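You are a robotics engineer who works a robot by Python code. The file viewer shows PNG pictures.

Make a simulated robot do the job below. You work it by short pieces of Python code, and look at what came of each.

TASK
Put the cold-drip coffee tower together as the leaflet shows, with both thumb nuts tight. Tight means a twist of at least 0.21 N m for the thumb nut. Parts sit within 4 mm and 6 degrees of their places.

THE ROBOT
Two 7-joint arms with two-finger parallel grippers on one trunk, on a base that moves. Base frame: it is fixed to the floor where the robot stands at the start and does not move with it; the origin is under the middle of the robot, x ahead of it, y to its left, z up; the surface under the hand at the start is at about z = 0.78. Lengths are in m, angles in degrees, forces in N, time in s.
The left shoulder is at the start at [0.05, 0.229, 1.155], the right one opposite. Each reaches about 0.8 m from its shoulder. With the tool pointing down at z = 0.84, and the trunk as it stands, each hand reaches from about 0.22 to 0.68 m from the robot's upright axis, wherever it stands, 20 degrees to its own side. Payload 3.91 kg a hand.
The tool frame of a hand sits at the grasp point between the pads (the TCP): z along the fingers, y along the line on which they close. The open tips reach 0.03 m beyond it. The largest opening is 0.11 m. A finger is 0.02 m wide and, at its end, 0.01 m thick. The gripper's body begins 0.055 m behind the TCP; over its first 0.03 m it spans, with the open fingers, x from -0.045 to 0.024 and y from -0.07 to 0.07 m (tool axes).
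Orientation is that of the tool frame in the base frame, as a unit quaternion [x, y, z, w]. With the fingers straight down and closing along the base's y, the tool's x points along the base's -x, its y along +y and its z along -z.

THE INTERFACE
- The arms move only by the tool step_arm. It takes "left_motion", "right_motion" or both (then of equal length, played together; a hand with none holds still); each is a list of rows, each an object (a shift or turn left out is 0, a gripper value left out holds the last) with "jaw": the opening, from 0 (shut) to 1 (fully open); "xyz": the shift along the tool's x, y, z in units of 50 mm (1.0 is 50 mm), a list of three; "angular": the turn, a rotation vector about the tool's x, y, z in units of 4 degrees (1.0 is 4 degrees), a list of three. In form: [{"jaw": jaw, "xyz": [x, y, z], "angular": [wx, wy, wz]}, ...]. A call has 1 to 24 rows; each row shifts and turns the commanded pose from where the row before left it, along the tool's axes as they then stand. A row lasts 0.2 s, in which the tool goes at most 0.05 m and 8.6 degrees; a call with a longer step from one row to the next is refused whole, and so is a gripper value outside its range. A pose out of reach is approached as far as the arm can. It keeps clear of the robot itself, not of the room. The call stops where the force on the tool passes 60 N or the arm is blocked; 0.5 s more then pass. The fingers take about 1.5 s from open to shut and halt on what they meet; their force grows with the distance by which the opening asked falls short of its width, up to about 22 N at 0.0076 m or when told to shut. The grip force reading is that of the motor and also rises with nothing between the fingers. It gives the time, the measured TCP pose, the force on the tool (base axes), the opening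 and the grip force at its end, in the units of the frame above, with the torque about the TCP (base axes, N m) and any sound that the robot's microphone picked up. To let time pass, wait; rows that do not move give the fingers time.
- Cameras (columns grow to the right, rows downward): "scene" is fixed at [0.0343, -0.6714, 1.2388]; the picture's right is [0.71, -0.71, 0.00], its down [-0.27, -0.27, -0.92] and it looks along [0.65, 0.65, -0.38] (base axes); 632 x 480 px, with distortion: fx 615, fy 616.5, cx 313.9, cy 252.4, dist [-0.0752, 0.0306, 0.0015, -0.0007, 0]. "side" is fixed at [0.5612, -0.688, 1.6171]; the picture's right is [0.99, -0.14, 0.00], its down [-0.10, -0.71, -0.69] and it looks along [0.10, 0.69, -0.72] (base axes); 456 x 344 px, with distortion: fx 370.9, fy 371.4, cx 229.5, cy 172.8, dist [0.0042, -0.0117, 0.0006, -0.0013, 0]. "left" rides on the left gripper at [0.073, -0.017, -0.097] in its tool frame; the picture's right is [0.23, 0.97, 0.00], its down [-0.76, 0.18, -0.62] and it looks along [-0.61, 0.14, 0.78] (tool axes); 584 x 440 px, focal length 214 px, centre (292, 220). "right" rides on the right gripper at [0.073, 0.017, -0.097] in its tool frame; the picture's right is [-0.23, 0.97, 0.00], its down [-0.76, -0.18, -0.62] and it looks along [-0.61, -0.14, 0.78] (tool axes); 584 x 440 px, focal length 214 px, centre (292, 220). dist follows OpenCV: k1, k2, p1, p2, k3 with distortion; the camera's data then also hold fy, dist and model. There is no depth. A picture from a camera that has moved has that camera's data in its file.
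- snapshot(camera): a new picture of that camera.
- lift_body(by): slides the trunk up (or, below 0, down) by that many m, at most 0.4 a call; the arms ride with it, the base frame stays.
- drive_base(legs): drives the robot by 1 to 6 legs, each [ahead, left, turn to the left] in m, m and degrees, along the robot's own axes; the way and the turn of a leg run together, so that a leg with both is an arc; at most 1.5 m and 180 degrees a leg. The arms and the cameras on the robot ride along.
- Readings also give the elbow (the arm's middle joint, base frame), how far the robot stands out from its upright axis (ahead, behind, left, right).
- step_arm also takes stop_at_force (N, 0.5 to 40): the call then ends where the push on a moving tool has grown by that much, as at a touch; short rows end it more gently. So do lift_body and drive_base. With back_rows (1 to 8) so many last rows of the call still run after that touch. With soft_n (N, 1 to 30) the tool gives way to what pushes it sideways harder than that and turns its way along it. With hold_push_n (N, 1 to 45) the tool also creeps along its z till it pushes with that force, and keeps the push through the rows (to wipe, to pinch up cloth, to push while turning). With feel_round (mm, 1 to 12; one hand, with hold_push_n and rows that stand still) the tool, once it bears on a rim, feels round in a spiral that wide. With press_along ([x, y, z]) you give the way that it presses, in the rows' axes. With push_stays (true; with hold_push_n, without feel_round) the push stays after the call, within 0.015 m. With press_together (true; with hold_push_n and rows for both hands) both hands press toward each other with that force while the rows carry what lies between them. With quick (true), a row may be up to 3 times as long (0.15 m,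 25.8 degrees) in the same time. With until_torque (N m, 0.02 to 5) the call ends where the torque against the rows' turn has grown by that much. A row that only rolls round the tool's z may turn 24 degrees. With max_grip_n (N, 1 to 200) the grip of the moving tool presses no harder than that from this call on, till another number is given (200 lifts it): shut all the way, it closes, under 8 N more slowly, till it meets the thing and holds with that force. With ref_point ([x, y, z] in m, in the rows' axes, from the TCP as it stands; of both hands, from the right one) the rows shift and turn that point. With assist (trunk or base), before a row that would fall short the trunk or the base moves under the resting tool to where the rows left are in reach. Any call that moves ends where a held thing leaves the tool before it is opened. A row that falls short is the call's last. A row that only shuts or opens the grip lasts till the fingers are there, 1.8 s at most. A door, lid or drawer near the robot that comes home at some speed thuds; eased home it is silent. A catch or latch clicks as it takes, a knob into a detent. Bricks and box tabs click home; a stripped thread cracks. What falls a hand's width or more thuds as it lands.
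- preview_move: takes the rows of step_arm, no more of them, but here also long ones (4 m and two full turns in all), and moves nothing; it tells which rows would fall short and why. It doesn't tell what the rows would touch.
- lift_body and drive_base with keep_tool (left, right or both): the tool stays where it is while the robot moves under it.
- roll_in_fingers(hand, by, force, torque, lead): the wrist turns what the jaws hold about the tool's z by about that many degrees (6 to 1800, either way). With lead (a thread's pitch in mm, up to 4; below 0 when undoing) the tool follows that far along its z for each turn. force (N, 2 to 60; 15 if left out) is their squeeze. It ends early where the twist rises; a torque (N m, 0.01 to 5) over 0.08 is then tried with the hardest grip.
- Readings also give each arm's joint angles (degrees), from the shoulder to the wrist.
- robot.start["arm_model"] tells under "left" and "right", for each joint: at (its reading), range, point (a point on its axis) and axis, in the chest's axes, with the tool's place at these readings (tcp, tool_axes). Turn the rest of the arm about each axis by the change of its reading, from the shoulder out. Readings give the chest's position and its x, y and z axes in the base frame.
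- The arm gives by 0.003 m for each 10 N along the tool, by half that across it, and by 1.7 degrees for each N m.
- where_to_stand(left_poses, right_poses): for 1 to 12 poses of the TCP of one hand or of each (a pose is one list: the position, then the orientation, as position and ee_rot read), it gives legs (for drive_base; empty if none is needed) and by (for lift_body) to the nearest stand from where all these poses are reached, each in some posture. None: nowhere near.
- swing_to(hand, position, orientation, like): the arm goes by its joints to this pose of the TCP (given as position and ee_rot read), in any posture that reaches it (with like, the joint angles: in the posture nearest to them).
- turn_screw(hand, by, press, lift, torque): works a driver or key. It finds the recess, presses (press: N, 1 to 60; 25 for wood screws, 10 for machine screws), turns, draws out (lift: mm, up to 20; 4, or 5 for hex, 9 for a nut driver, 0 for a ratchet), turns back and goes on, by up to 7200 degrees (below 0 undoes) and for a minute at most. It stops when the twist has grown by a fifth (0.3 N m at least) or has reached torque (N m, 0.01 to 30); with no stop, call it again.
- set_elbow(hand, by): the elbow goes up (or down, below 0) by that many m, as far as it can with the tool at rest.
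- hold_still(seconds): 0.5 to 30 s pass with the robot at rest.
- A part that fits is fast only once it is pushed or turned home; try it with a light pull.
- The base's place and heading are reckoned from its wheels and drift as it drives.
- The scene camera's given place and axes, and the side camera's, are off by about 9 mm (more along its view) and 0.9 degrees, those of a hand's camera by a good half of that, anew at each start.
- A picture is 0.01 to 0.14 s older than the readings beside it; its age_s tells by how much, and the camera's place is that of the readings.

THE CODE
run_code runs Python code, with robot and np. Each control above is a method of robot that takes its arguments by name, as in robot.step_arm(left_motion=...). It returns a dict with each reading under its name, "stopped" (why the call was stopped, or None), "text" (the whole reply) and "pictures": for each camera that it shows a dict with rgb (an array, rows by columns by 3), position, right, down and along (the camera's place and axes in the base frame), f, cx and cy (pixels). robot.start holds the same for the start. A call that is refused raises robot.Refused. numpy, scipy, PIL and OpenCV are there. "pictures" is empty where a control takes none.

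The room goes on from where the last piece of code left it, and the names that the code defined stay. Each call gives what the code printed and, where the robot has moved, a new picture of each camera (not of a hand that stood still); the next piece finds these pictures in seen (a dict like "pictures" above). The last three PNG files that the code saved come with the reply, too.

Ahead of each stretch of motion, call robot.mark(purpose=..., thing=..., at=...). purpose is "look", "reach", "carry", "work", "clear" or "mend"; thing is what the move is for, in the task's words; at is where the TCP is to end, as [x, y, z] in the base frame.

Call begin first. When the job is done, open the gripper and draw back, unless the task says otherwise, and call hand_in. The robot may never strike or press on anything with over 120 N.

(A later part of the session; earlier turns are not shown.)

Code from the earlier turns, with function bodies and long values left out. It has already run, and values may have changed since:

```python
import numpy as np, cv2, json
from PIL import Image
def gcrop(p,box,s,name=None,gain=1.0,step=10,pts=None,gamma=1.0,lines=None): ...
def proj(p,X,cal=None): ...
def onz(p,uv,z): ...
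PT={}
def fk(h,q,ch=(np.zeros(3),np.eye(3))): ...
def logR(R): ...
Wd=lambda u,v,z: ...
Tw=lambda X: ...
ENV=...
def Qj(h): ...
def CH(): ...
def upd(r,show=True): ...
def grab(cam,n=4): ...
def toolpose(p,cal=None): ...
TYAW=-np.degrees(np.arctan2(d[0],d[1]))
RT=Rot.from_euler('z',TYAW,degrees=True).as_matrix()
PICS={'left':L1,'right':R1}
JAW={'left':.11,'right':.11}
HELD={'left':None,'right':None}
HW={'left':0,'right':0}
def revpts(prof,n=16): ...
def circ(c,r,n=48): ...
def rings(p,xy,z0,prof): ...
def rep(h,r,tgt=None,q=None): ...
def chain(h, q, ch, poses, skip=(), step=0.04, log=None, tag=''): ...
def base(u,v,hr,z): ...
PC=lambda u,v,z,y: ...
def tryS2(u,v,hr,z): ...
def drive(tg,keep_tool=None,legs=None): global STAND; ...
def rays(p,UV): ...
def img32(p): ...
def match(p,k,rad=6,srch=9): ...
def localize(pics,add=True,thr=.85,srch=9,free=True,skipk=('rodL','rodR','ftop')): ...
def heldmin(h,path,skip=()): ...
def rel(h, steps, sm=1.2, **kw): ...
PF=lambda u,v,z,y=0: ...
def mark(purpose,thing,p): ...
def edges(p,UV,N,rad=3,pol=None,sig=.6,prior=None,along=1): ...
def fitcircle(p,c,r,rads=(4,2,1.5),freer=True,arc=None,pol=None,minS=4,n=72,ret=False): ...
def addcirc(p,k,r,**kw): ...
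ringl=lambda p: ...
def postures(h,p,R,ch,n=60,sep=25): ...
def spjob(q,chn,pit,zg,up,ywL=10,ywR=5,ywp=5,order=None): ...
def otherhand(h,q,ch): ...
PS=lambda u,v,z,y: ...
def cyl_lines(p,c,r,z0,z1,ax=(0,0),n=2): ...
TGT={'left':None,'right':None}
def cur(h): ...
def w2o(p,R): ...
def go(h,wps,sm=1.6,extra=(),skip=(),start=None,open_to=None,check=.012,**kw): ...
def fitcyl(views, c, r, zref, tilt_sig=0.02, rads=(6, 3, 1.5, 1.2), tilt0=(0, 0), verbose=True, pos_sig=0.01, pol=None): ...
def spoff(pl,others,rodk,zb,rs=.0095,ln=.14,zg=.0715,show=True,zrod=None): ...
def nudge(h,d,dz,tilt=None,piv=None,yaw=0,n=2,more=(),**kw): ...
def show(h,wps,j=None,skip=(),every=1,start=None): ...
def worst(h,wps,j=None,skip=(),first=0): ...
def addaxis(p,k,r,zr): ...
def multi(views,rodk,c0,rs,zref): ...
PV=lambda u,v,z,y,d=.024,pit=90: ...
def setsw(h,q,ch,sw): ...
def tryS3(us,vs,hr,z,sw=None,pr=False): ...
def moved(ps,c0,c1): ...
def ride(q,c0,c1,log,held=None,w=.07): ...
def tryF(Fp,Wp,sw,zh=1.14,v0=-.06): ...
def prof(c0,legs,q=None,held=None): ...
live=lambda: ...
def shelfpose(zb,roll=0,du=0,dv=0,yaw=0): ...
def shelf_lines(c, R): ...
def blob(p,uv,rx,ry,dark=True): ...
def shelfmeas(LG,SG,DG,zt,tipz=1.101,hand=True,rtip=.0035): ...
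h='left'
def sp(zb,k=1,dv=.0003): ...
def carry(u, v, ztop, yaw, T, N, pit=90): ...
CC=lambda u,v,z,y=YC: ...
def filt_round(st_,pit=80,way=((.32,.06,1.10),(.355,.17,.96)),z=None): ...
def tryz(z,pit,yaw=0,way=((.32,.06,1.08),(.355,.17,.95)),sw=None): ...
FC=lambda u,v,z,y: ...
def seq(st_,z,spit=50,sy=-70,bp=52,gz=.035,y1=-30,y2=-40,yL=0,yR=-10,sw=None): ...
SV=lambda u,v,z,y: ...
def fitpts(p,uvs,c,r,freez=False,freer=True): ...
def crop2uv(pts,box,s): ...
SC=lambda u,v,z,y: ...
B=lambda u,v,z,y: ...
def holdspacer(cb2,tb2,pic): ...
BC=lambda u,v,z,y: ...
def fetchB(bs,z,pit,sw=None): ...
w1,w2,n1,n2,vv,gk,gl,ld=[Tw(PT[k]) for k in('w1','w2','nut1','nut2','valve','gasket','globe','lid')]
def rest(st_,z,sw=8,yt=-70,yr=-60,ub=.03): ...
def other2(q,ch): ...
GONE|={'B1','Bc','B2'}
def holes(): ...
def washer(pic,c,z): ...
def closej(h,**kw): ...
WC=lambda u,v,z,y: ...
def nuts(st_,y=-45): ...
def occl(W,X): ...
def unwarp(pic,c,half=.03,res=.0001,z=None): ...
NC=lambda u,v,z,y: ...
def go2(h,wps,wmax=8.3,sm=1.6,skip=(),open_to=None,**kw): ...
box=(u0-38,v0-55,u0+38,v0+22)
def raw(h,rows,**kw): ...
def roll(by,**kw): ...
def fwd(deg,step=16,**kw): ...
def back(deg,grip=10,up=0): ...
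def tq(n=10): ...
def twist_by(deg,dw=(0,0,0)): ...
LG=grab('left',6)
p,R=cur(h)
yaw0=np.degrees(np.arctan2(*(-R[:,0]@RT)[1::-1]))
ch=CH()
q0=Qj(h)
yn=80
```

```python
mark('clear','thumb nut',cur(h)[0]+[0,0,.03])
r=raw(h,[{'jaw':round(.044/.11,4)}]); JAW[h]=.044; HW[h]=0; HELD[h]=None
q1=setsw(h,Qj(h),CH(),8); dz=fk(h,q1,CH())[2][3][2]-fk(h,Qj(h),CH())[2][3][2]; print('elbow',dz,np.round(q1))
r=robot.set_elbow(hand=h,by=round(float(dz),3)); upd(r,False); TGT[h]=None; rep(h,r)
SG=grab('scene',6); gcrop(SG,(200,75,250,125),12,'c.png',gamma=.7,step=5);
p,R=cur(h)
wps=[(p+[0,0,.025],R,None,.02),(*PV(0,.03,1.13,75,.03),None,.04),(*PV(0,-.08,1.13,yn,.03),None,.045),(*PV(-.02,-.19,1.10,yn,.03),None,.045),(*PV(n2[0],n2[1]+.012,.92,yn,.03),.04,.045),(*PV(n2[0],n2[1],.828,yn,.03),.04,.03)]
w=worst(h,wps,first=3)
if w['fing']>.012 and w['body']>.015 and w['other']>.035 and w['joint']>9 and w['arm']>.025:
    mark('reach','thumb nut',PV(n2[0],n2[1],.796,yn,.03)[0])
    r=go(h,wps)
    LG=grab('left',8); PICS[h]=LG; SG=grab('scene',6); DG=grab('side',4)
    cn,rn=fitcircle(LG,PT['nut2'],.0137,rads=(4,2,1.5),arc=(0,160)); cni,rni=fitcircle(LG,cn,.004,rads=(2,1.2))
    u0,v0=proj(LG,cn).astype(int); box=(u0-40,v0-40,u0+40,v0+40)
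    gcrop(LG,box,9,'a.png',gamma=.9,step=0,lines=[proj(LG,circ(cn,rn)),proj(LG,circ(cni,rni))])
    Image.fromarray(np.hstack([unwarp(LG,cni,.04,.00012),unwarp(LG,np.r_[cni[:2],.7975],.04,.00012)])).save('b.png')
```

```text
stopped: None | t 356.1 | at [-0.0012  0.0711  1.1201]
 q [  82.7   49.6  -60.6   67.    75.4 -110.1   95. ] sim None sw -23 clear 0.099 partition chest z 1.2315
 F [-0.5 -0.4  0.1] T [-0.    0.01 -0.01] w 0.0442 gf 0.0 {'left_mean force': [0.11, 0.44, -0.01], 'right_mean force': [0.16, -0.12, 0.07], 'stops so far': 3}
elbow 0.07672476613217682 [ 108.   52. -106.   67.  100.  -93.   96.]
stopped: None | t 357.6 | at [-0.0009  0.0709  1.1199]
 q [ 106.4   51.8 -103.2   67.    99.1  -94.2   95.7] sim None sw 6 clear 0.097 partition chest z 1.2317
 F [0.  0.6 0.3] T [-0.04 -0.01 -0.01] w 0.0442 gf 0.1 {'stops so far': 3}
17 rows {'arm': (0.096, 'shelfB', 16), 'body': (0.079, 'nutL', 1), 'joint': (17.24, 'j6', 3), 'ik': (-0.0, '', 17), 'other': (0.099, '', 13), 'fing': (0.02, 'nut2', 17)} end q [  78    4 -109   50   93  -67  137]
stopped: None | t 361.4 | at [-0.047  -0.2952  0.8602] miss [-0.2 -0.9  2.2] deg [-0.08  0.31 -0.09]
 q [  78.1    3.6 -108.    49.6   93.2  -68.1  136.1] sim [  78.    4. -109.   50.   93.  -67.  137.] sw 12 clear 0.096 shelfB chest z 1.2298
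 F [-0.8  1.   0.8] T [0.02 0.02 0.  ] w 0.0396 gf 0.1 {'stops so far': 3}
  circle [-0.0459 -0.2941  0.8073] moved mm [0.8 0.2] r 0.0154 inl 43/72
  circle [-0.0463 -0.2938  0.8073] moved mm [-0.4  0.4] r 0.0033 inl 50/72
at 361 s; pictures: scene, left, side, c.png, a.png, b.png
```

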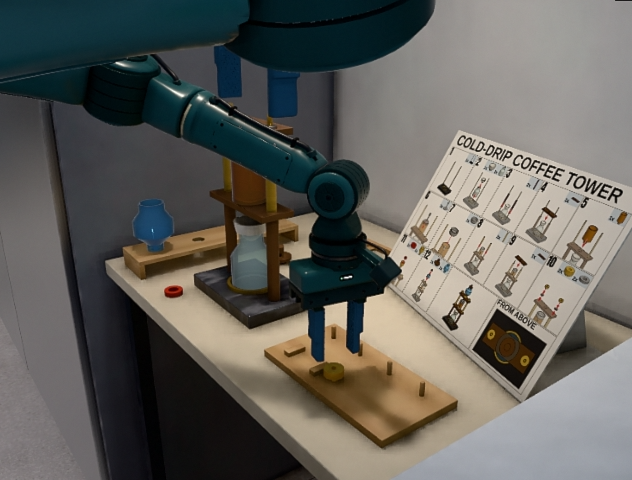

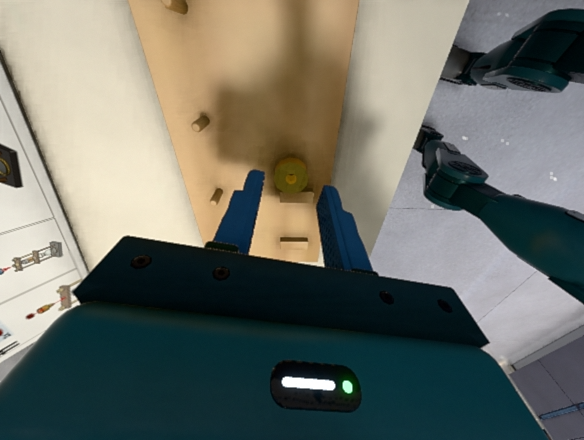

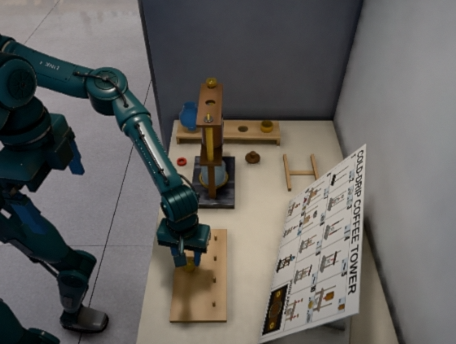

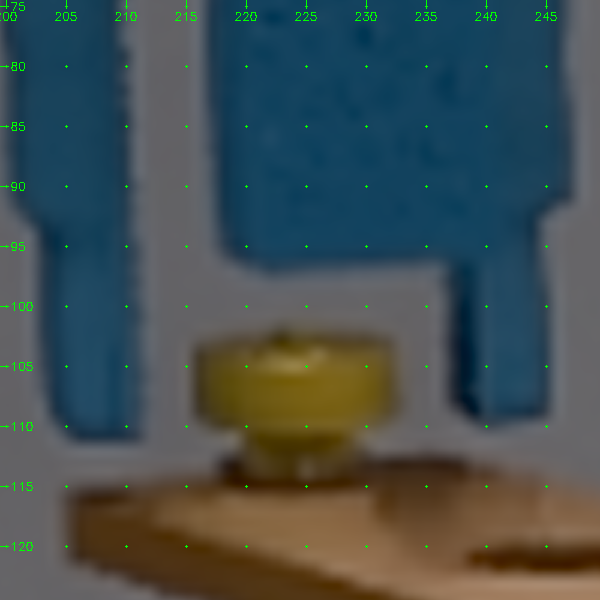

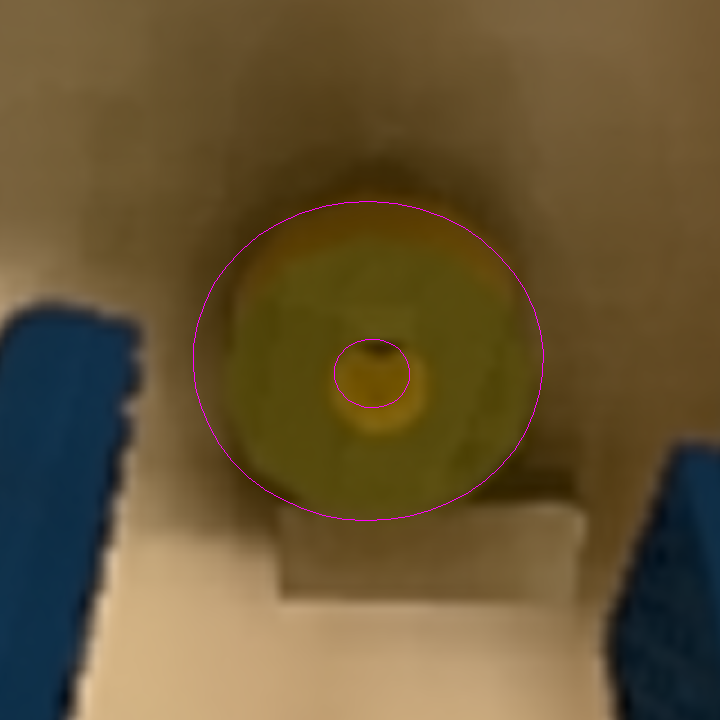

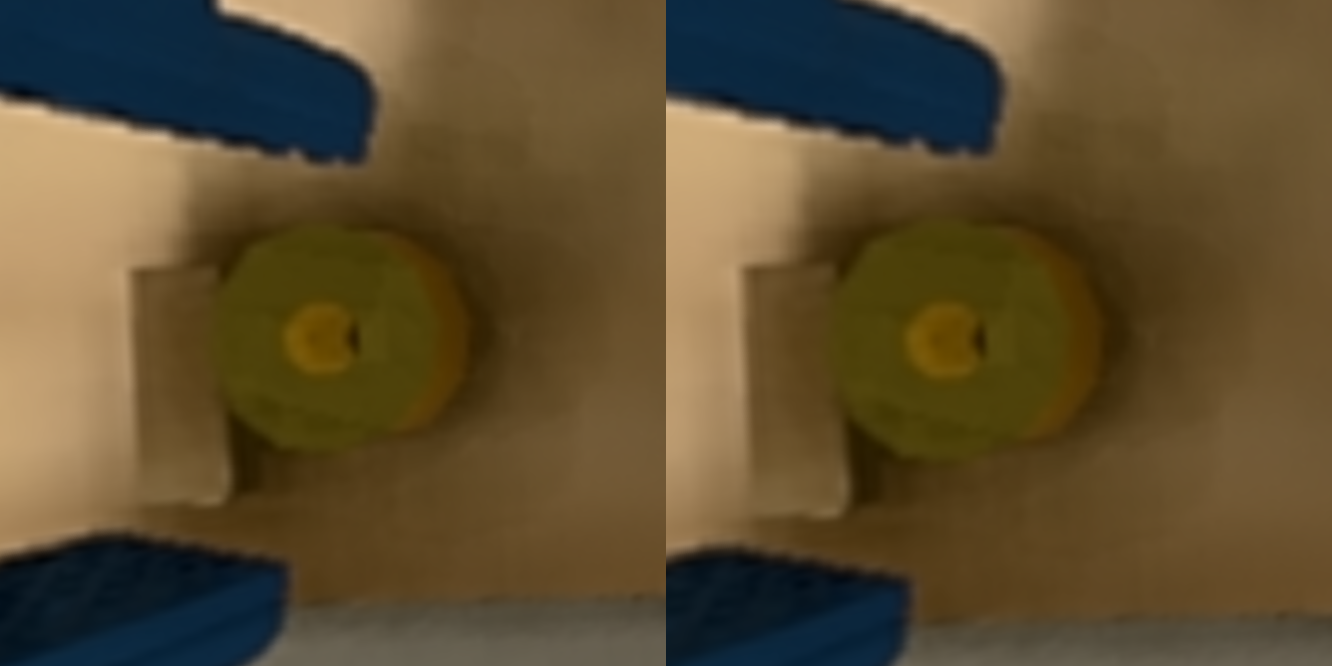

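```python
def nutfit(pic,c):
    ci,ri=fitcircle(pic,c,.0042,rads=(1.5,1.2),pol=(-1,-.5,0),minS=2,freer=False); return ci
cn=nutfit(LG,Wd(-.047,-.2927,.8074))
t,Rt=toolpose(LG); p,R=cur(h); print('pic-cur',np.round((t-p)@RT*1000,2),np.round(np.degrees(logR(Rt@R.T)),2))
g=Tw(cn+(p-t)); yn=102
wps=[(*PV(g[0],g[1],.812,yn,.03),.038,.012),(*PV(g[0],g[1],.7962,yn,.03),.036,.008)]
w=worst(h,wps,skip=('nut2',))
r=go(h,wps,sm=1.2,skip=('nut2',))
LG=grab('left',8); PICS[h]=LG; t,Rt=toolpose(LG); SG=grab('scene',6)
cni=nutfit(LG,cn); print('tool',np.round((cni-t)@Rt*1000,2))
u0,v0=proj(LG,cni).astype(int); box=(u0-45,v0-45,u0+45,v0+30)
gcrop(LG,box,10,'a.png',gamma=.7,step=0,lines=[proj(LG,circ(cni,.0137)),proj(LG,circ(cni,.0042))]);
```

```text
circle [-0.047  -0.2923  0.8074] moved mm [-0.   0.4] r 0.0042 inl 60/72
pic-cur [-0.69 -0.81  1.82] [-0.03  0.21 -0.04]
7 rows {'arm': (0.095, 'shelfB', 2), 'body': (0.09, 'tray', 7), 'fing': (0.005, 'tray', 7), 'joint': (15.221, 'j7', 5), 'ik': (-0.0, '', 7), 'other': (0.125, '', 1)} end q [  74    2 -109   45   93  -65  156]
stopped: None | t 363.2 | at [-0.0471 -0.2909  0.8264] miss [-0.7  0.6  0.2] deg [-0.1   0.37 -0.19]
 q [  75.     1.9 -109.8   44.9   93.9  -65.2  155.5] sim [  74.    2. -109.   45.   93.  -65.  156.] sw 13 clear 0.096 self chest z 1.2283
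 F [-0.3  0.1 -0.1] T [ 0.02  0.02 -0.02] w 0.0368 gf 0.2 {'stops so far': 3}
  circle [-0.0461 -0.2925  0.8074] moved mm [ 0.9 -0.2] r 0.0042 inl 72/72
tool [ 1.88 -0.32 18.65]
at 363 s; pictures: scene, left, side, a.png
```

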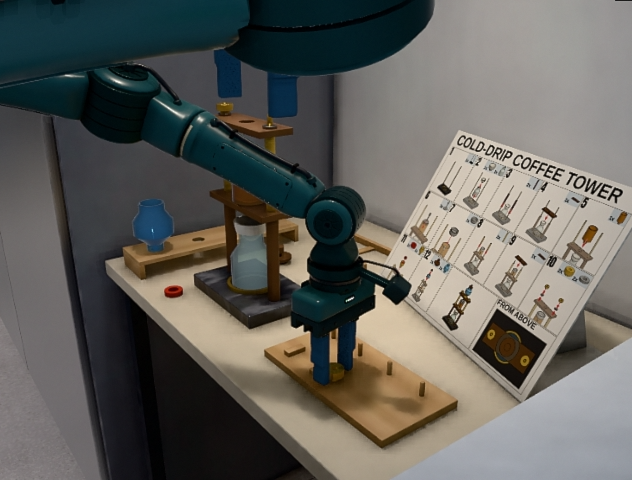

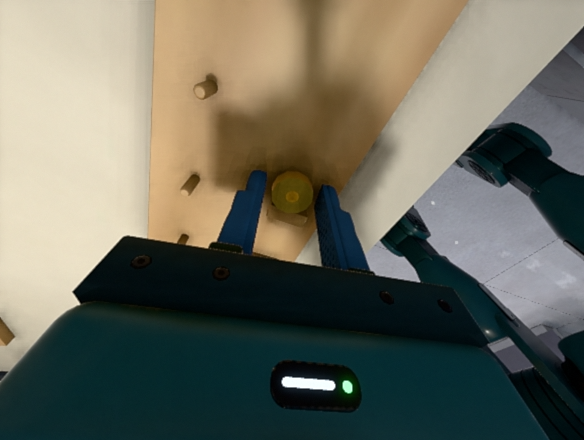

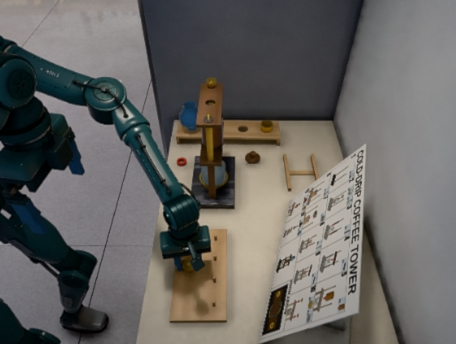

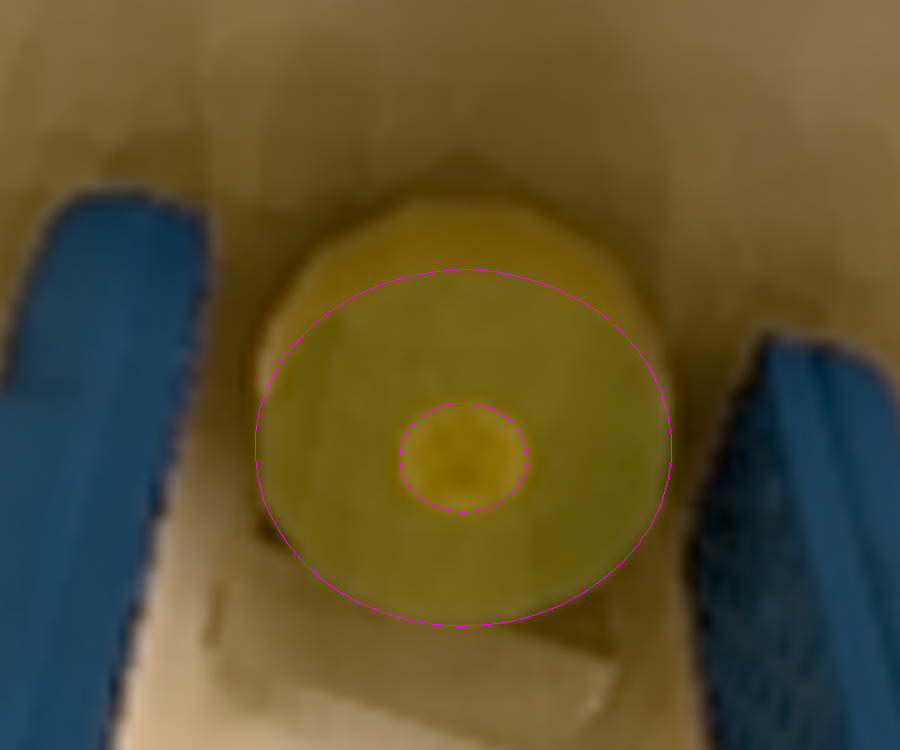

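```python
r=raw(h,[{'xyz':[.0015/.05,0,.0005/.05],'jaw':round(.032/.11,4)},{'jaw':0.0}],max_grip_n=200); JAW[h]=0; HW[h]=r['left_gripper_width']
LG=grab('left',8); PICS[h]=LG; t,Rt=toolpose(LG)
cni=nutfit(LG,cni); NT=(cni-t)@Rt; print('tool',np.round(NT*1000,2))
HELD[h]=(revpts([(.014,0),(.014,-.01),(.008,-.01),(.008,-.016)])+cni-t)@Rt; ENV.pop('nut2',None); GONE.add('nut2')
gcrop(LG,box,8,'d.png',gamma=.7,step=0,lines=[proj(LG,circ(cni,.0137)),proj(LG,circ(cni,.0042))])
p,R=cur(h); YN=112; rr_=np.array([-.001,-.069])
wps=[(p+[0,0,.02],R,None,.018),(*NC(-.042,-.28,.93,104),None,.045),(*NC(-.02,-.185,1.11,108),None,.045),(*NC(-.002,-.085,1.143,111),None,.04),(*NC(*rr_,1.125,YN),None,.015)]
w=worst(h,wps,first=2)
if abs(HW[h]-.0255)<.0015 and np.abs(NT[:2]).max()<.0015 and w['joint']>9 and w['other']>.035:
    mark('carry','thumb nut',NC(*rr_,1.118,YN)[0])
    r=go(h,wps)
    LG=grab('left',8); PICS[h]=LG; SG=grab('scene',8); DG=grab('side',8); t,Rt=toolpose(LG); nc=t+Rt@NT; print(Tw(nc))
    u0,v0=proj(LG,nc).astype(int); box=(u0-38,v0-55,u0+38,v0+22)
    gcrop(LG,box,11,'a.png',gamma=.7,step=0,lines=[proj(LG,circ(nc,.0137)),proj(LG,circ(nc,.0041)),proj(LG,circ(np.r_[nc[:2],1.0865],.011)),proj(LG,circ(np.r_[nc[:2],1.0865],.004))])
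    gcrop(SG,(245,90,295,140),16,'b.png',gamma=.7,step=5);
    gcrop(DG,(188,85,228,130),18,'c.png',gamma=.7,step=5);
```

```text
stopped: None | t 363.9 | at [-0.046  -0.2934  0.826 ]
 q [  74.8    1.3 -109.6   43.9   93.9  -65.3  155.1] sim None sw 13 clear 0.095 self chest z 1.2284
 F [-0.5  0.1  2. ] T [ 0.02 -0.03 -0.03] w 0.0268 gf 21.7 {'stops so far': 3}
  circle [-0.0452 -0.2938  0.8074] moved mm [ 0.8 -1.2] r 0.0042 inl 72/72
tool [ 0.54 -0.51 18.56]
14 rows {'arm': (0.093, 'shelfB', 3), 'body': (0.089, 'shelfB', 7), 'joint': (7.966, 'j7', 5), 'ik': (-0.0, '', 14), 'other': (0.106, '', 5), 'fing': (0.015, 'rodR', 14), 'held': (0.008, 'rodR', 14)} end q [ 108   37 -102   69  104  -94  151]
at 364 s; pictures: scene, left, side, d.png
```

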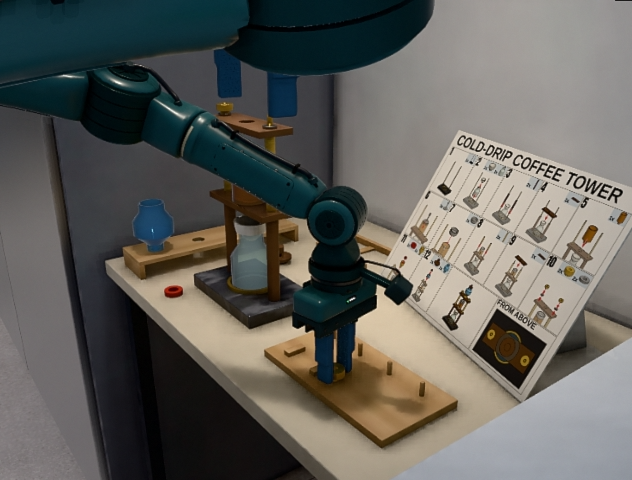

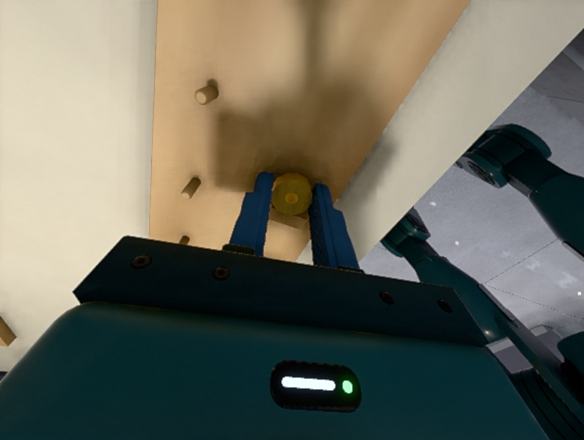

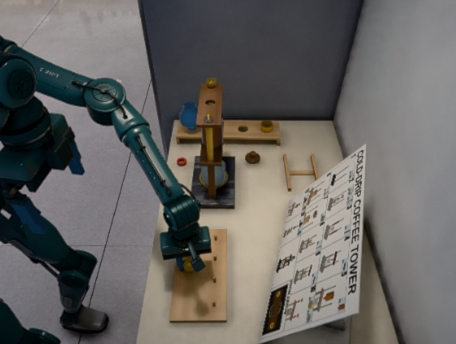

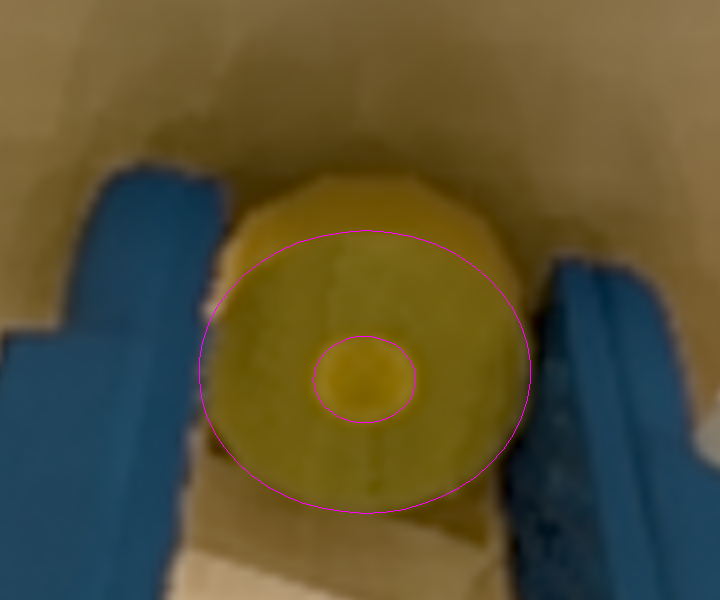

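```python
import inspect
print(cur(h), Qj(h), CH())
print(ENV.keys()); print(GONE)
```

```text
(array([ 0.5266, -0.2095,  0.826 ]), array([[ 0.0395, -0.9992, -0.006 ],
       [-0.9992, -0.0395, -0.0038],
       [ 0.0036,  0.0061, -1.    ]])) [  74.8    1.3 -109.6   43.9   93.9  -65.3  155.1] (array([-0.0132, -0.0713,  1.2284]), array([[ 0.9486,  0.3163, -0.0001],
       [-0.3163,  0.9486,  0.0001],
       [ 0.0001, -0.0001,  1.    ]]))
dict_keys(['table', 'partition', 'wall', 'counter', 'base', 'rodL', 'rodR', 'rack', 'tray', 'globe', 'globe_n', 'valve', 'lid', 'lid_k', 'gasket', 'leaflet', 'carafe', 'carafe_n', 'funnel', 'spL', 'spR', 'shelfA', 'chamb2', 'bsL', 'bsR', 'shelfB', 'nutL'])
{'funnel', 'nut2', 'Ac', 'bs1', 'w2', 'br1', 'sieve', 'ftop', 'B2', 'Bc', 'bs2', 'chamber', 'carafe_new', 'nut1', 'rodRb', 'A2', 'fdisc', 'rodLb', 'B1', 'w1', 'carafe', 'A1', 'br2'}
at 364 s; pictures: none, as the robot has not moved
```

```python
p,R=cur(h)
print(Tw(p) if 'Tw' in globals() else None)
wps=[(p+[0,0,.02],R,None,.018),(*NC(-.042,-.28,.93,98),None,.045),(*NC(-.02,-.185,1.11,100),None,.045),(*NC(-.002,-.085,1.143,108),None,.04),(*NC(*rr_,1.125,YN),None,.015)]
worst(h,wps,first=2)
print(ENV['rodR'],ENV['rodL'],ENV['nutL'],ENV['tray'])
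```

```text
[-0.046  -0.2934  0.826 ]
14 rows {'arm': (0.093, 'shelfB', 3), 'body': (0.091, 'shelfB', 7), 'joint': (13.889, 'j7', 3), 'ik': (-0.0, '', 14), 'other': (0.106, '', 5), 'fing': (0.015, 'rodR', 14), 'held': (0.008, 'rodR', 14)} end q [ 108   37 -103   69  104  -94  151]
('c', 0, -0.07, 0.004, 0.8025, 1.1015) ('c', 0, 0.07, 0.004, 0.8025, 1.1015) ('c', 0, 0.0702, 0.014, 1.081, 1.102) ('b', array([-0.086 , -0.425 ,  0.7805]), array([ 0.046, -0.176,  0.791]))
at 364 s; pictures: none, as the robot has not moved
```

```python
mark('carry','thumb nut',wps[-1][0])
r=go(h,wps)
print(r['left_gripper_width'])
```

```text
stopped: None | t 367.2 | at [-0.0041 -0.0683  1.143 ] miss [-2.4  0.4 -0.6] deg [-0.15 -0.27  0.28]
 q [ 107.7   38.3 -102.2   70.4  103.2  -93.4  152.3] sim [ 108.   37. -103.   69.  104.  -94.  151.] sw 9 clear 0.124 rodR chest z 1.235
 F [ 0.6 -0.6 -0.4] T [-0.03  0.01  0.01] w 0.0268 gf 22.0 {'stops so far': 3}
0.0268
at 367 s; pictures: scene, left, side
```

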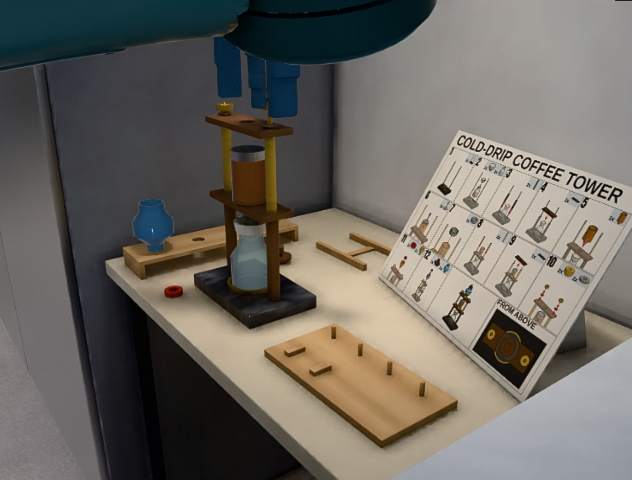

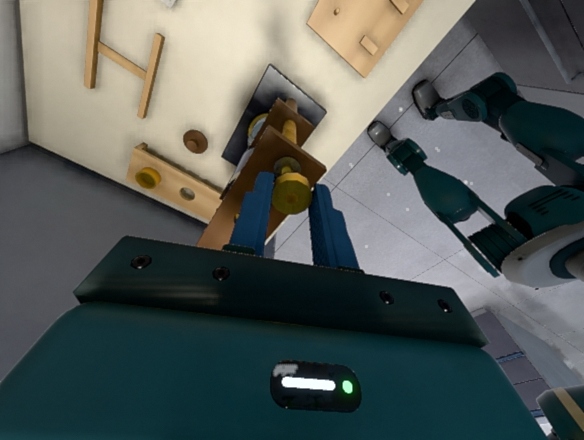

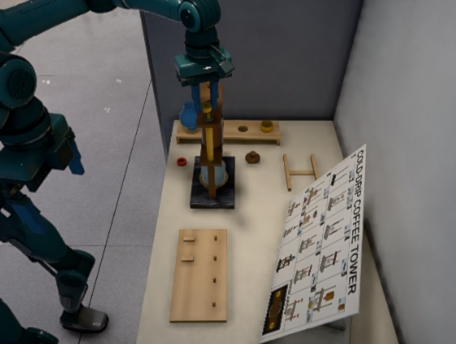

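```python
L=grab('left',4); PICS[h]=L; S=grab('scene',4); D=grab('side',4)
t,Rt=toolpose(L) if True else None
print(Tw(t), Tw(cur(h)[0]))
c=t+Rt@NT
print('nut top',Tw(c))
u0,v0=proj(L,c[None])[0] if True else None
print(u0,v0)
u0,v0=int(u0),int(v0)
gcrop(L,(u0-38,v0-55,u0+38,v0+22),10,'a.png',gamma=.6)
gcrop(S,(245,80,295,140),14,'b.png',gamma=.6)
gcrop(D,(188,85,228,130),16,'c.png',gamma=.6)
```

```text
[-0.004  -0.0683  1.144 ] [-0.0025 -0.0685  1.1434]
nut top [-0.0032 -0.0687  1.1254]
291.0931951230601 198.057998366342
at 367 s; pictures: a.png, b.png, c.png
```

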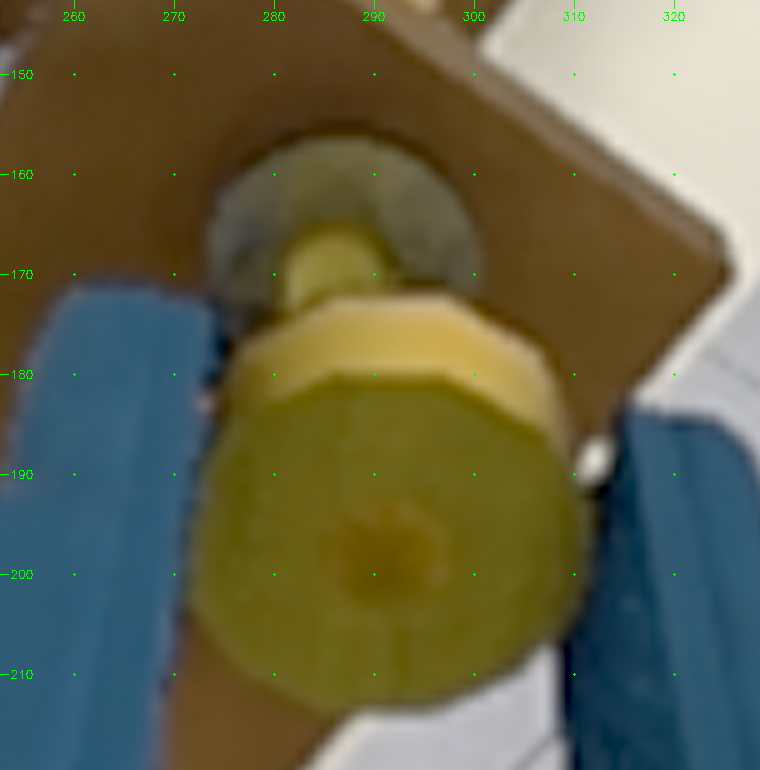

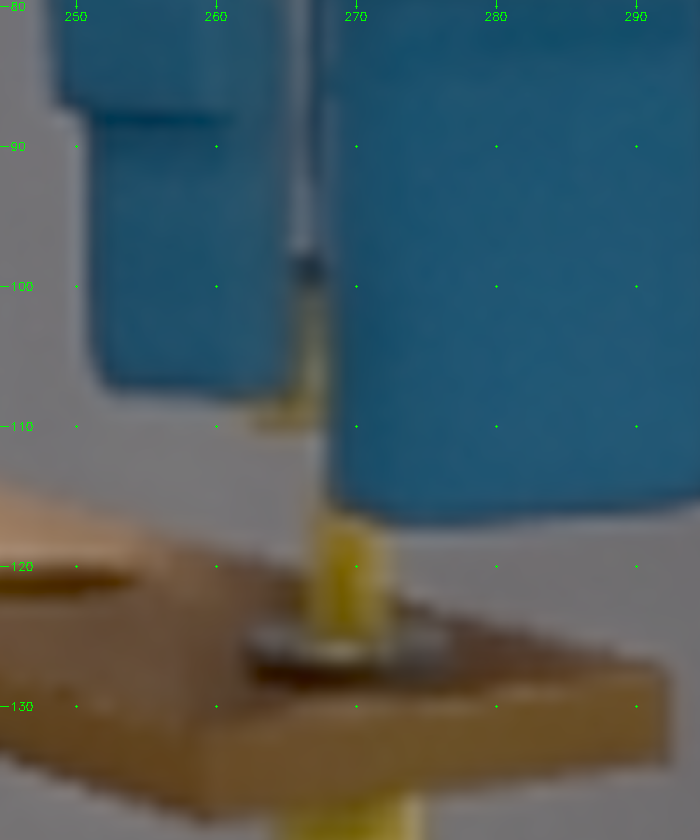

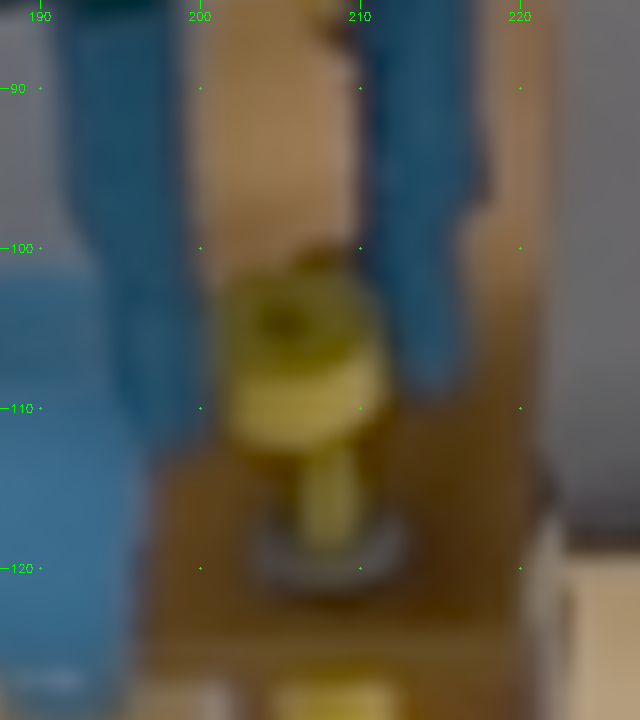

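```python
cn=nutfit(L,c)
print('TYAW',TYAW)
for z in (1.084,1.086):
    c0=onz(L,(287,169.5),z) if True else None
    print(Tw(c0))
    co,ro=fitcircle(L,c0,.011,rads=(3,1.5,1.2),arc=(-170,30),minS=2)
cw=co
lines=[proj(L,circ(cw,ro)),proj(L,circ(cw,.004)),proj(L,circ(np.r_[cw[:2],1.1035],.004)),proj(L,circ(cn,.0042)),proj(L,circ(cn,.0138)),proj(L,circ(np.r_[cn[:2],1.086],.004))]
gcrop(L,(u0-38,v0-55,u0+38,v0+22),10,'a.png',gamma=.6,lines=lines)
print(proj(S,np.array([Wd(*rr_,1.1),Wd(*rr_,1.085),c,c-[0,0,.016]])),proj(D,np.array([Wd(*rr_,1.1),Wd(*rr_,1.085),c,c-[0,0,.016]])))
```

```text
circle [-0.0034 -0.0688  1.1254] moved mm [-0.2 -0.1] r 0.0042 inl 29/72
TYAW -9.427529108775373
[ 0.0005 -0.0674  1.084 ]
  circle [ 0.0005 -0.067   1.084 ] moved mm [-0.   0.4] r 0.0112 inl 69/72
[ 0.001  -0.0682  1.086 ]
  circle [ 0.001  -0.0678  1.086 ] moved mm [-0.   0.4] r 0.0110 inl 69/72
[[268.1458 114.7315]
 [268.3831 125.039 ]
 [266.308   97.0901]
 [266.5722 108.2951]] [[207.4589 112.585 ]
 [207.7227 117.7515]
 [206.0306 103.4192]
 [206.3375 109.1668]]
at 367 s; pictures: a.png
```

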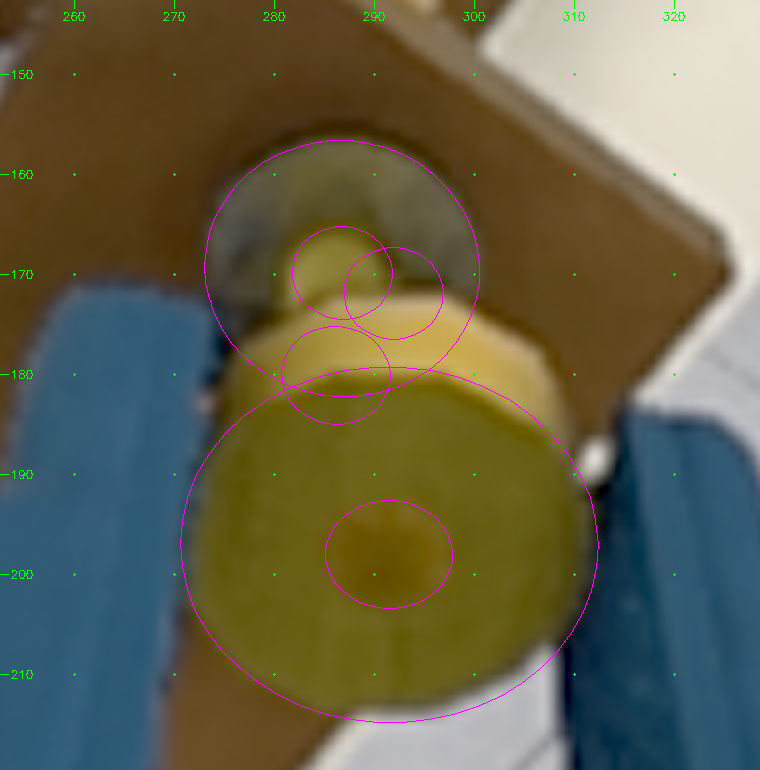

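```python
r=nudge(h,[.0026,0.0],-.004,n=3,stop_at_force=2.5)
L=grab('left',4); PICS[h]=L; S=grab('scene',4); D=grab('side',4)
t,Rt=toolpose(L); c=t+Rt@NT; print('nut top',Tw(c),'cur',Tw(cur(h)[0]),Tw(t))
cn=nutfit(L,c)
co,ro=fitcircle(L,cw,.011,rads=(3,1.5,1.2),arc=(-160,20),minS=2)
lines=[proj(L,circ(co,ro)),proj(L,circ(np.r_[cn[:2],1.086],.004))]
gcrop(L,(u0-38,v0-55,u0+38,v0+22),10,'a.png',gamma=.6,lines=lines)
gcrop(S,(245,80,295,140),14,'b.png',gamma=.6)
gcrop(D,(188,85,228,130),16,'c.png',gamma=.6)
print(proj(S,np.array([c,c-[0,0,.016]])),proj(D,np.array([c,c-[0,0,.016]])))
```

```text
stopped: None | t 368.3 | at [-0.0025 -0.0682  1.1407] miss [-2.5  0.3  1.4] deg [-0.12 -0.21  0.09]
 q [ 107.3   38.1 -102.3   70.   103.1  -93.1  152.1] sim [ 107.   38. -102.   69.  103.  -93.  151.] sw 9 clear 0.120 rodR chest z 1.235
 F [ 0.3 -0.1 -0.5] T [0.01 0.01 0.02] w 0.0268 gf 22.1 {'stops so far': 3}
nut top [-0.0014 -0.0683  1.1221] cur [-0.0008 -0.0684  1.1398] [-0.0022 -0.068   1.1407]
  circle [-0.0014 -0.0685  1.1221] moved mm [-0.  -0.1] r 0.0042 inl 29/72
  circle [ 0.0006 -0.0677  1.086 ] moved mm [-0.4  0.1] r 0.0109 inl 68/72
[[267.3182  99.2884]
 [267.5759 110.4519]] [[206.9043 104.5406]
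 [207.1984 110.2555]]
at 368 s; pictures: scene, left, side, a.png, b.png, c.png
```

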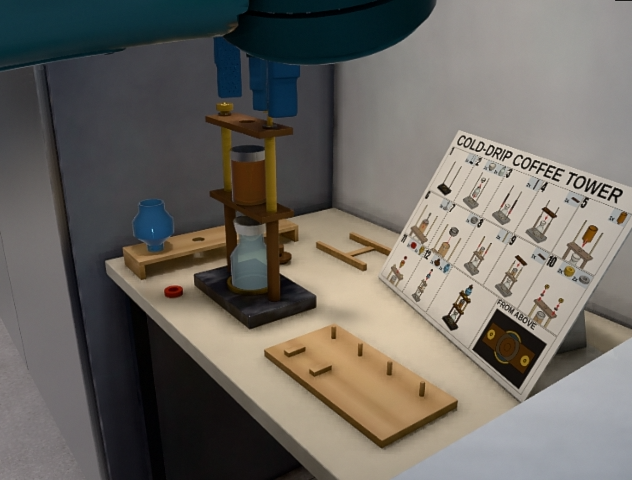

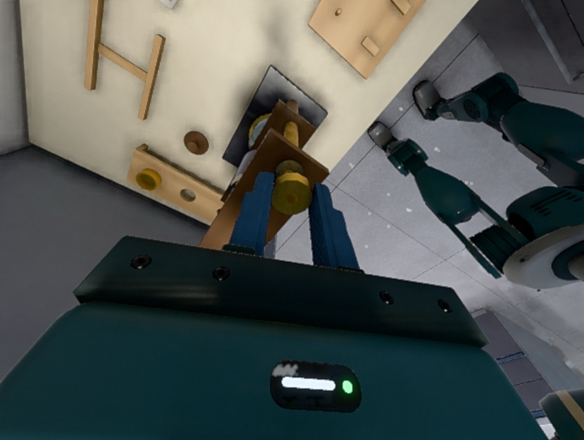

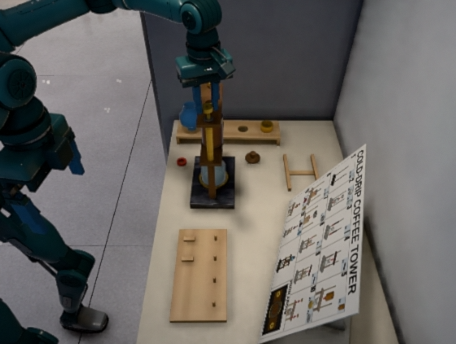

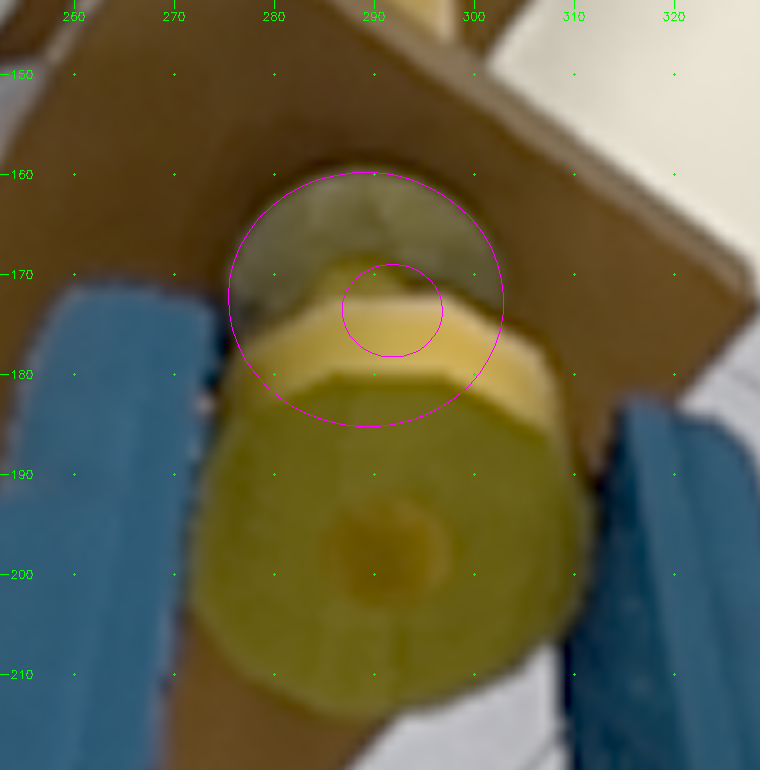

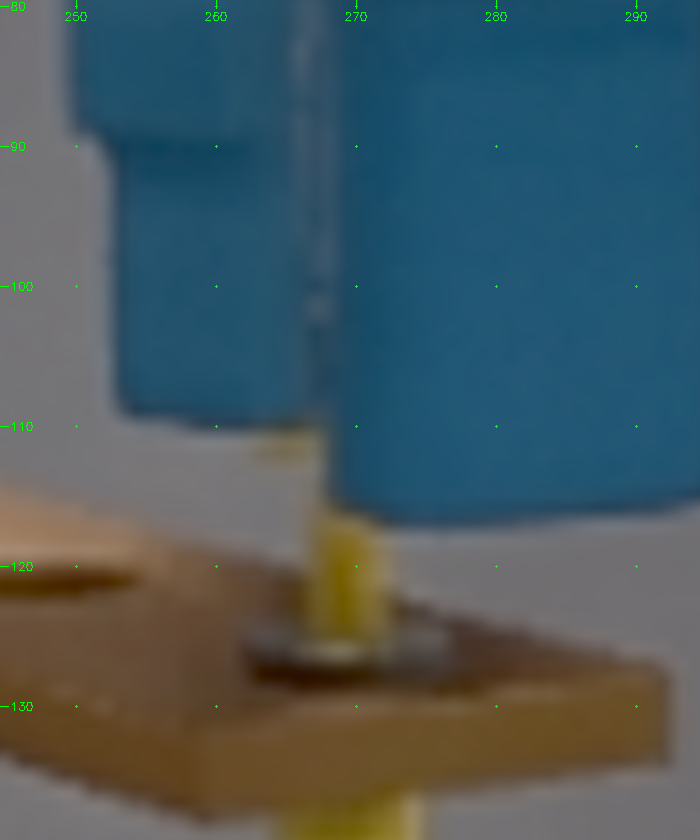

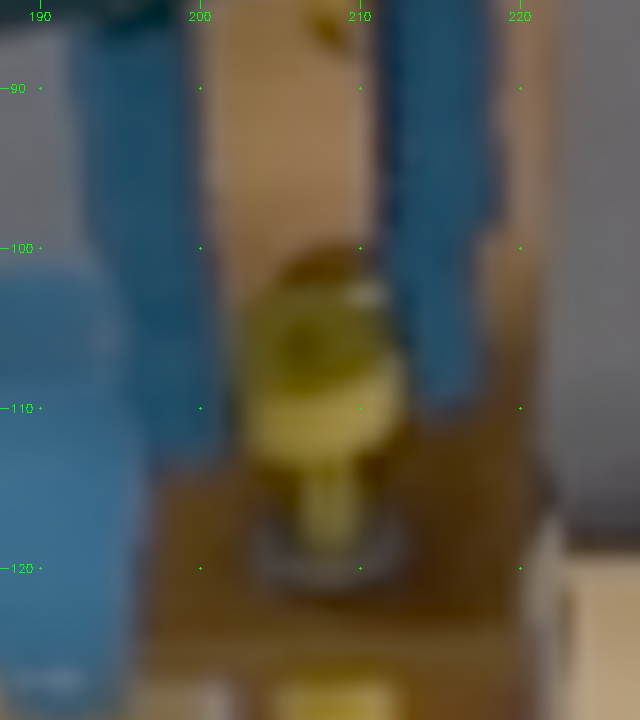

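```python
r=nudge(h,[.0021,-.0001],-.0005,n=2,more=[(-.008,.0012)],stop_at_force=2.5)
L=grab('left',4); PICS[h]=L; S=grab('scene',4); D=grab('side',4)
t,Rt=toolpose(L); c=t+Rt@NT; print('nut top',Tw(c),'cur',Tw(cur(h)[0]),Tw(t))
cn=nutfit(L,c)
co,ro=fitcircle(L,cw,.011,rads=(3,1.5,1.2),arc=(-150,10),minS=2)
lines=[proj(L,circ(co,ro)),proj(L,circ(np.r_[cn[:2],1.086],.011))]
gcrop(L,(u0-38,v0-55,u0+38,v0+22),10,'a.png',gamma=.6,lines=lines)
gcrop(S,(245,80,295,140),14,'b.png',gamma=.6)
gcrop(D,(188,85,228,130),16,'c.png',gamma=.6)
```

```text
stopped: None | t 370.6 | at [-0.0008 -0.0681  1.1313] miss [-2.1  0.4 -0. ] deg [-0.01 -0.09  0.09]
 q [ 106.3   38.  -102.3   69.8  102.6  -92.2  151.9] sim [ 106.   38. -102.   69.  103.  -92.  151.] sw 9 clear 0.112 rodR chest z 1.235
 F [-0.  -1.2  0.1] T [-0.01  0.01 -0.01] w 0.0268 gf 21.8 {'stops so far': 3}
nut top [-0.0003 -0.0687  1.1133] cur [ 0.0005 -0.0684  1.1313] [-0.0011 -0.0684  1.1318]
  circle [-0.0004 -0.0686  1.1133] moved mm [-0.1  0.1] r 0.0042 inl 24/72
  circle [-0.0008 -0.0685  1.086 ] moved mm [-1.8 -0.7] r 0.0110 inl 64/72
at 371 s; pictures: scene, left, side, a.png, b.png, c.png
```

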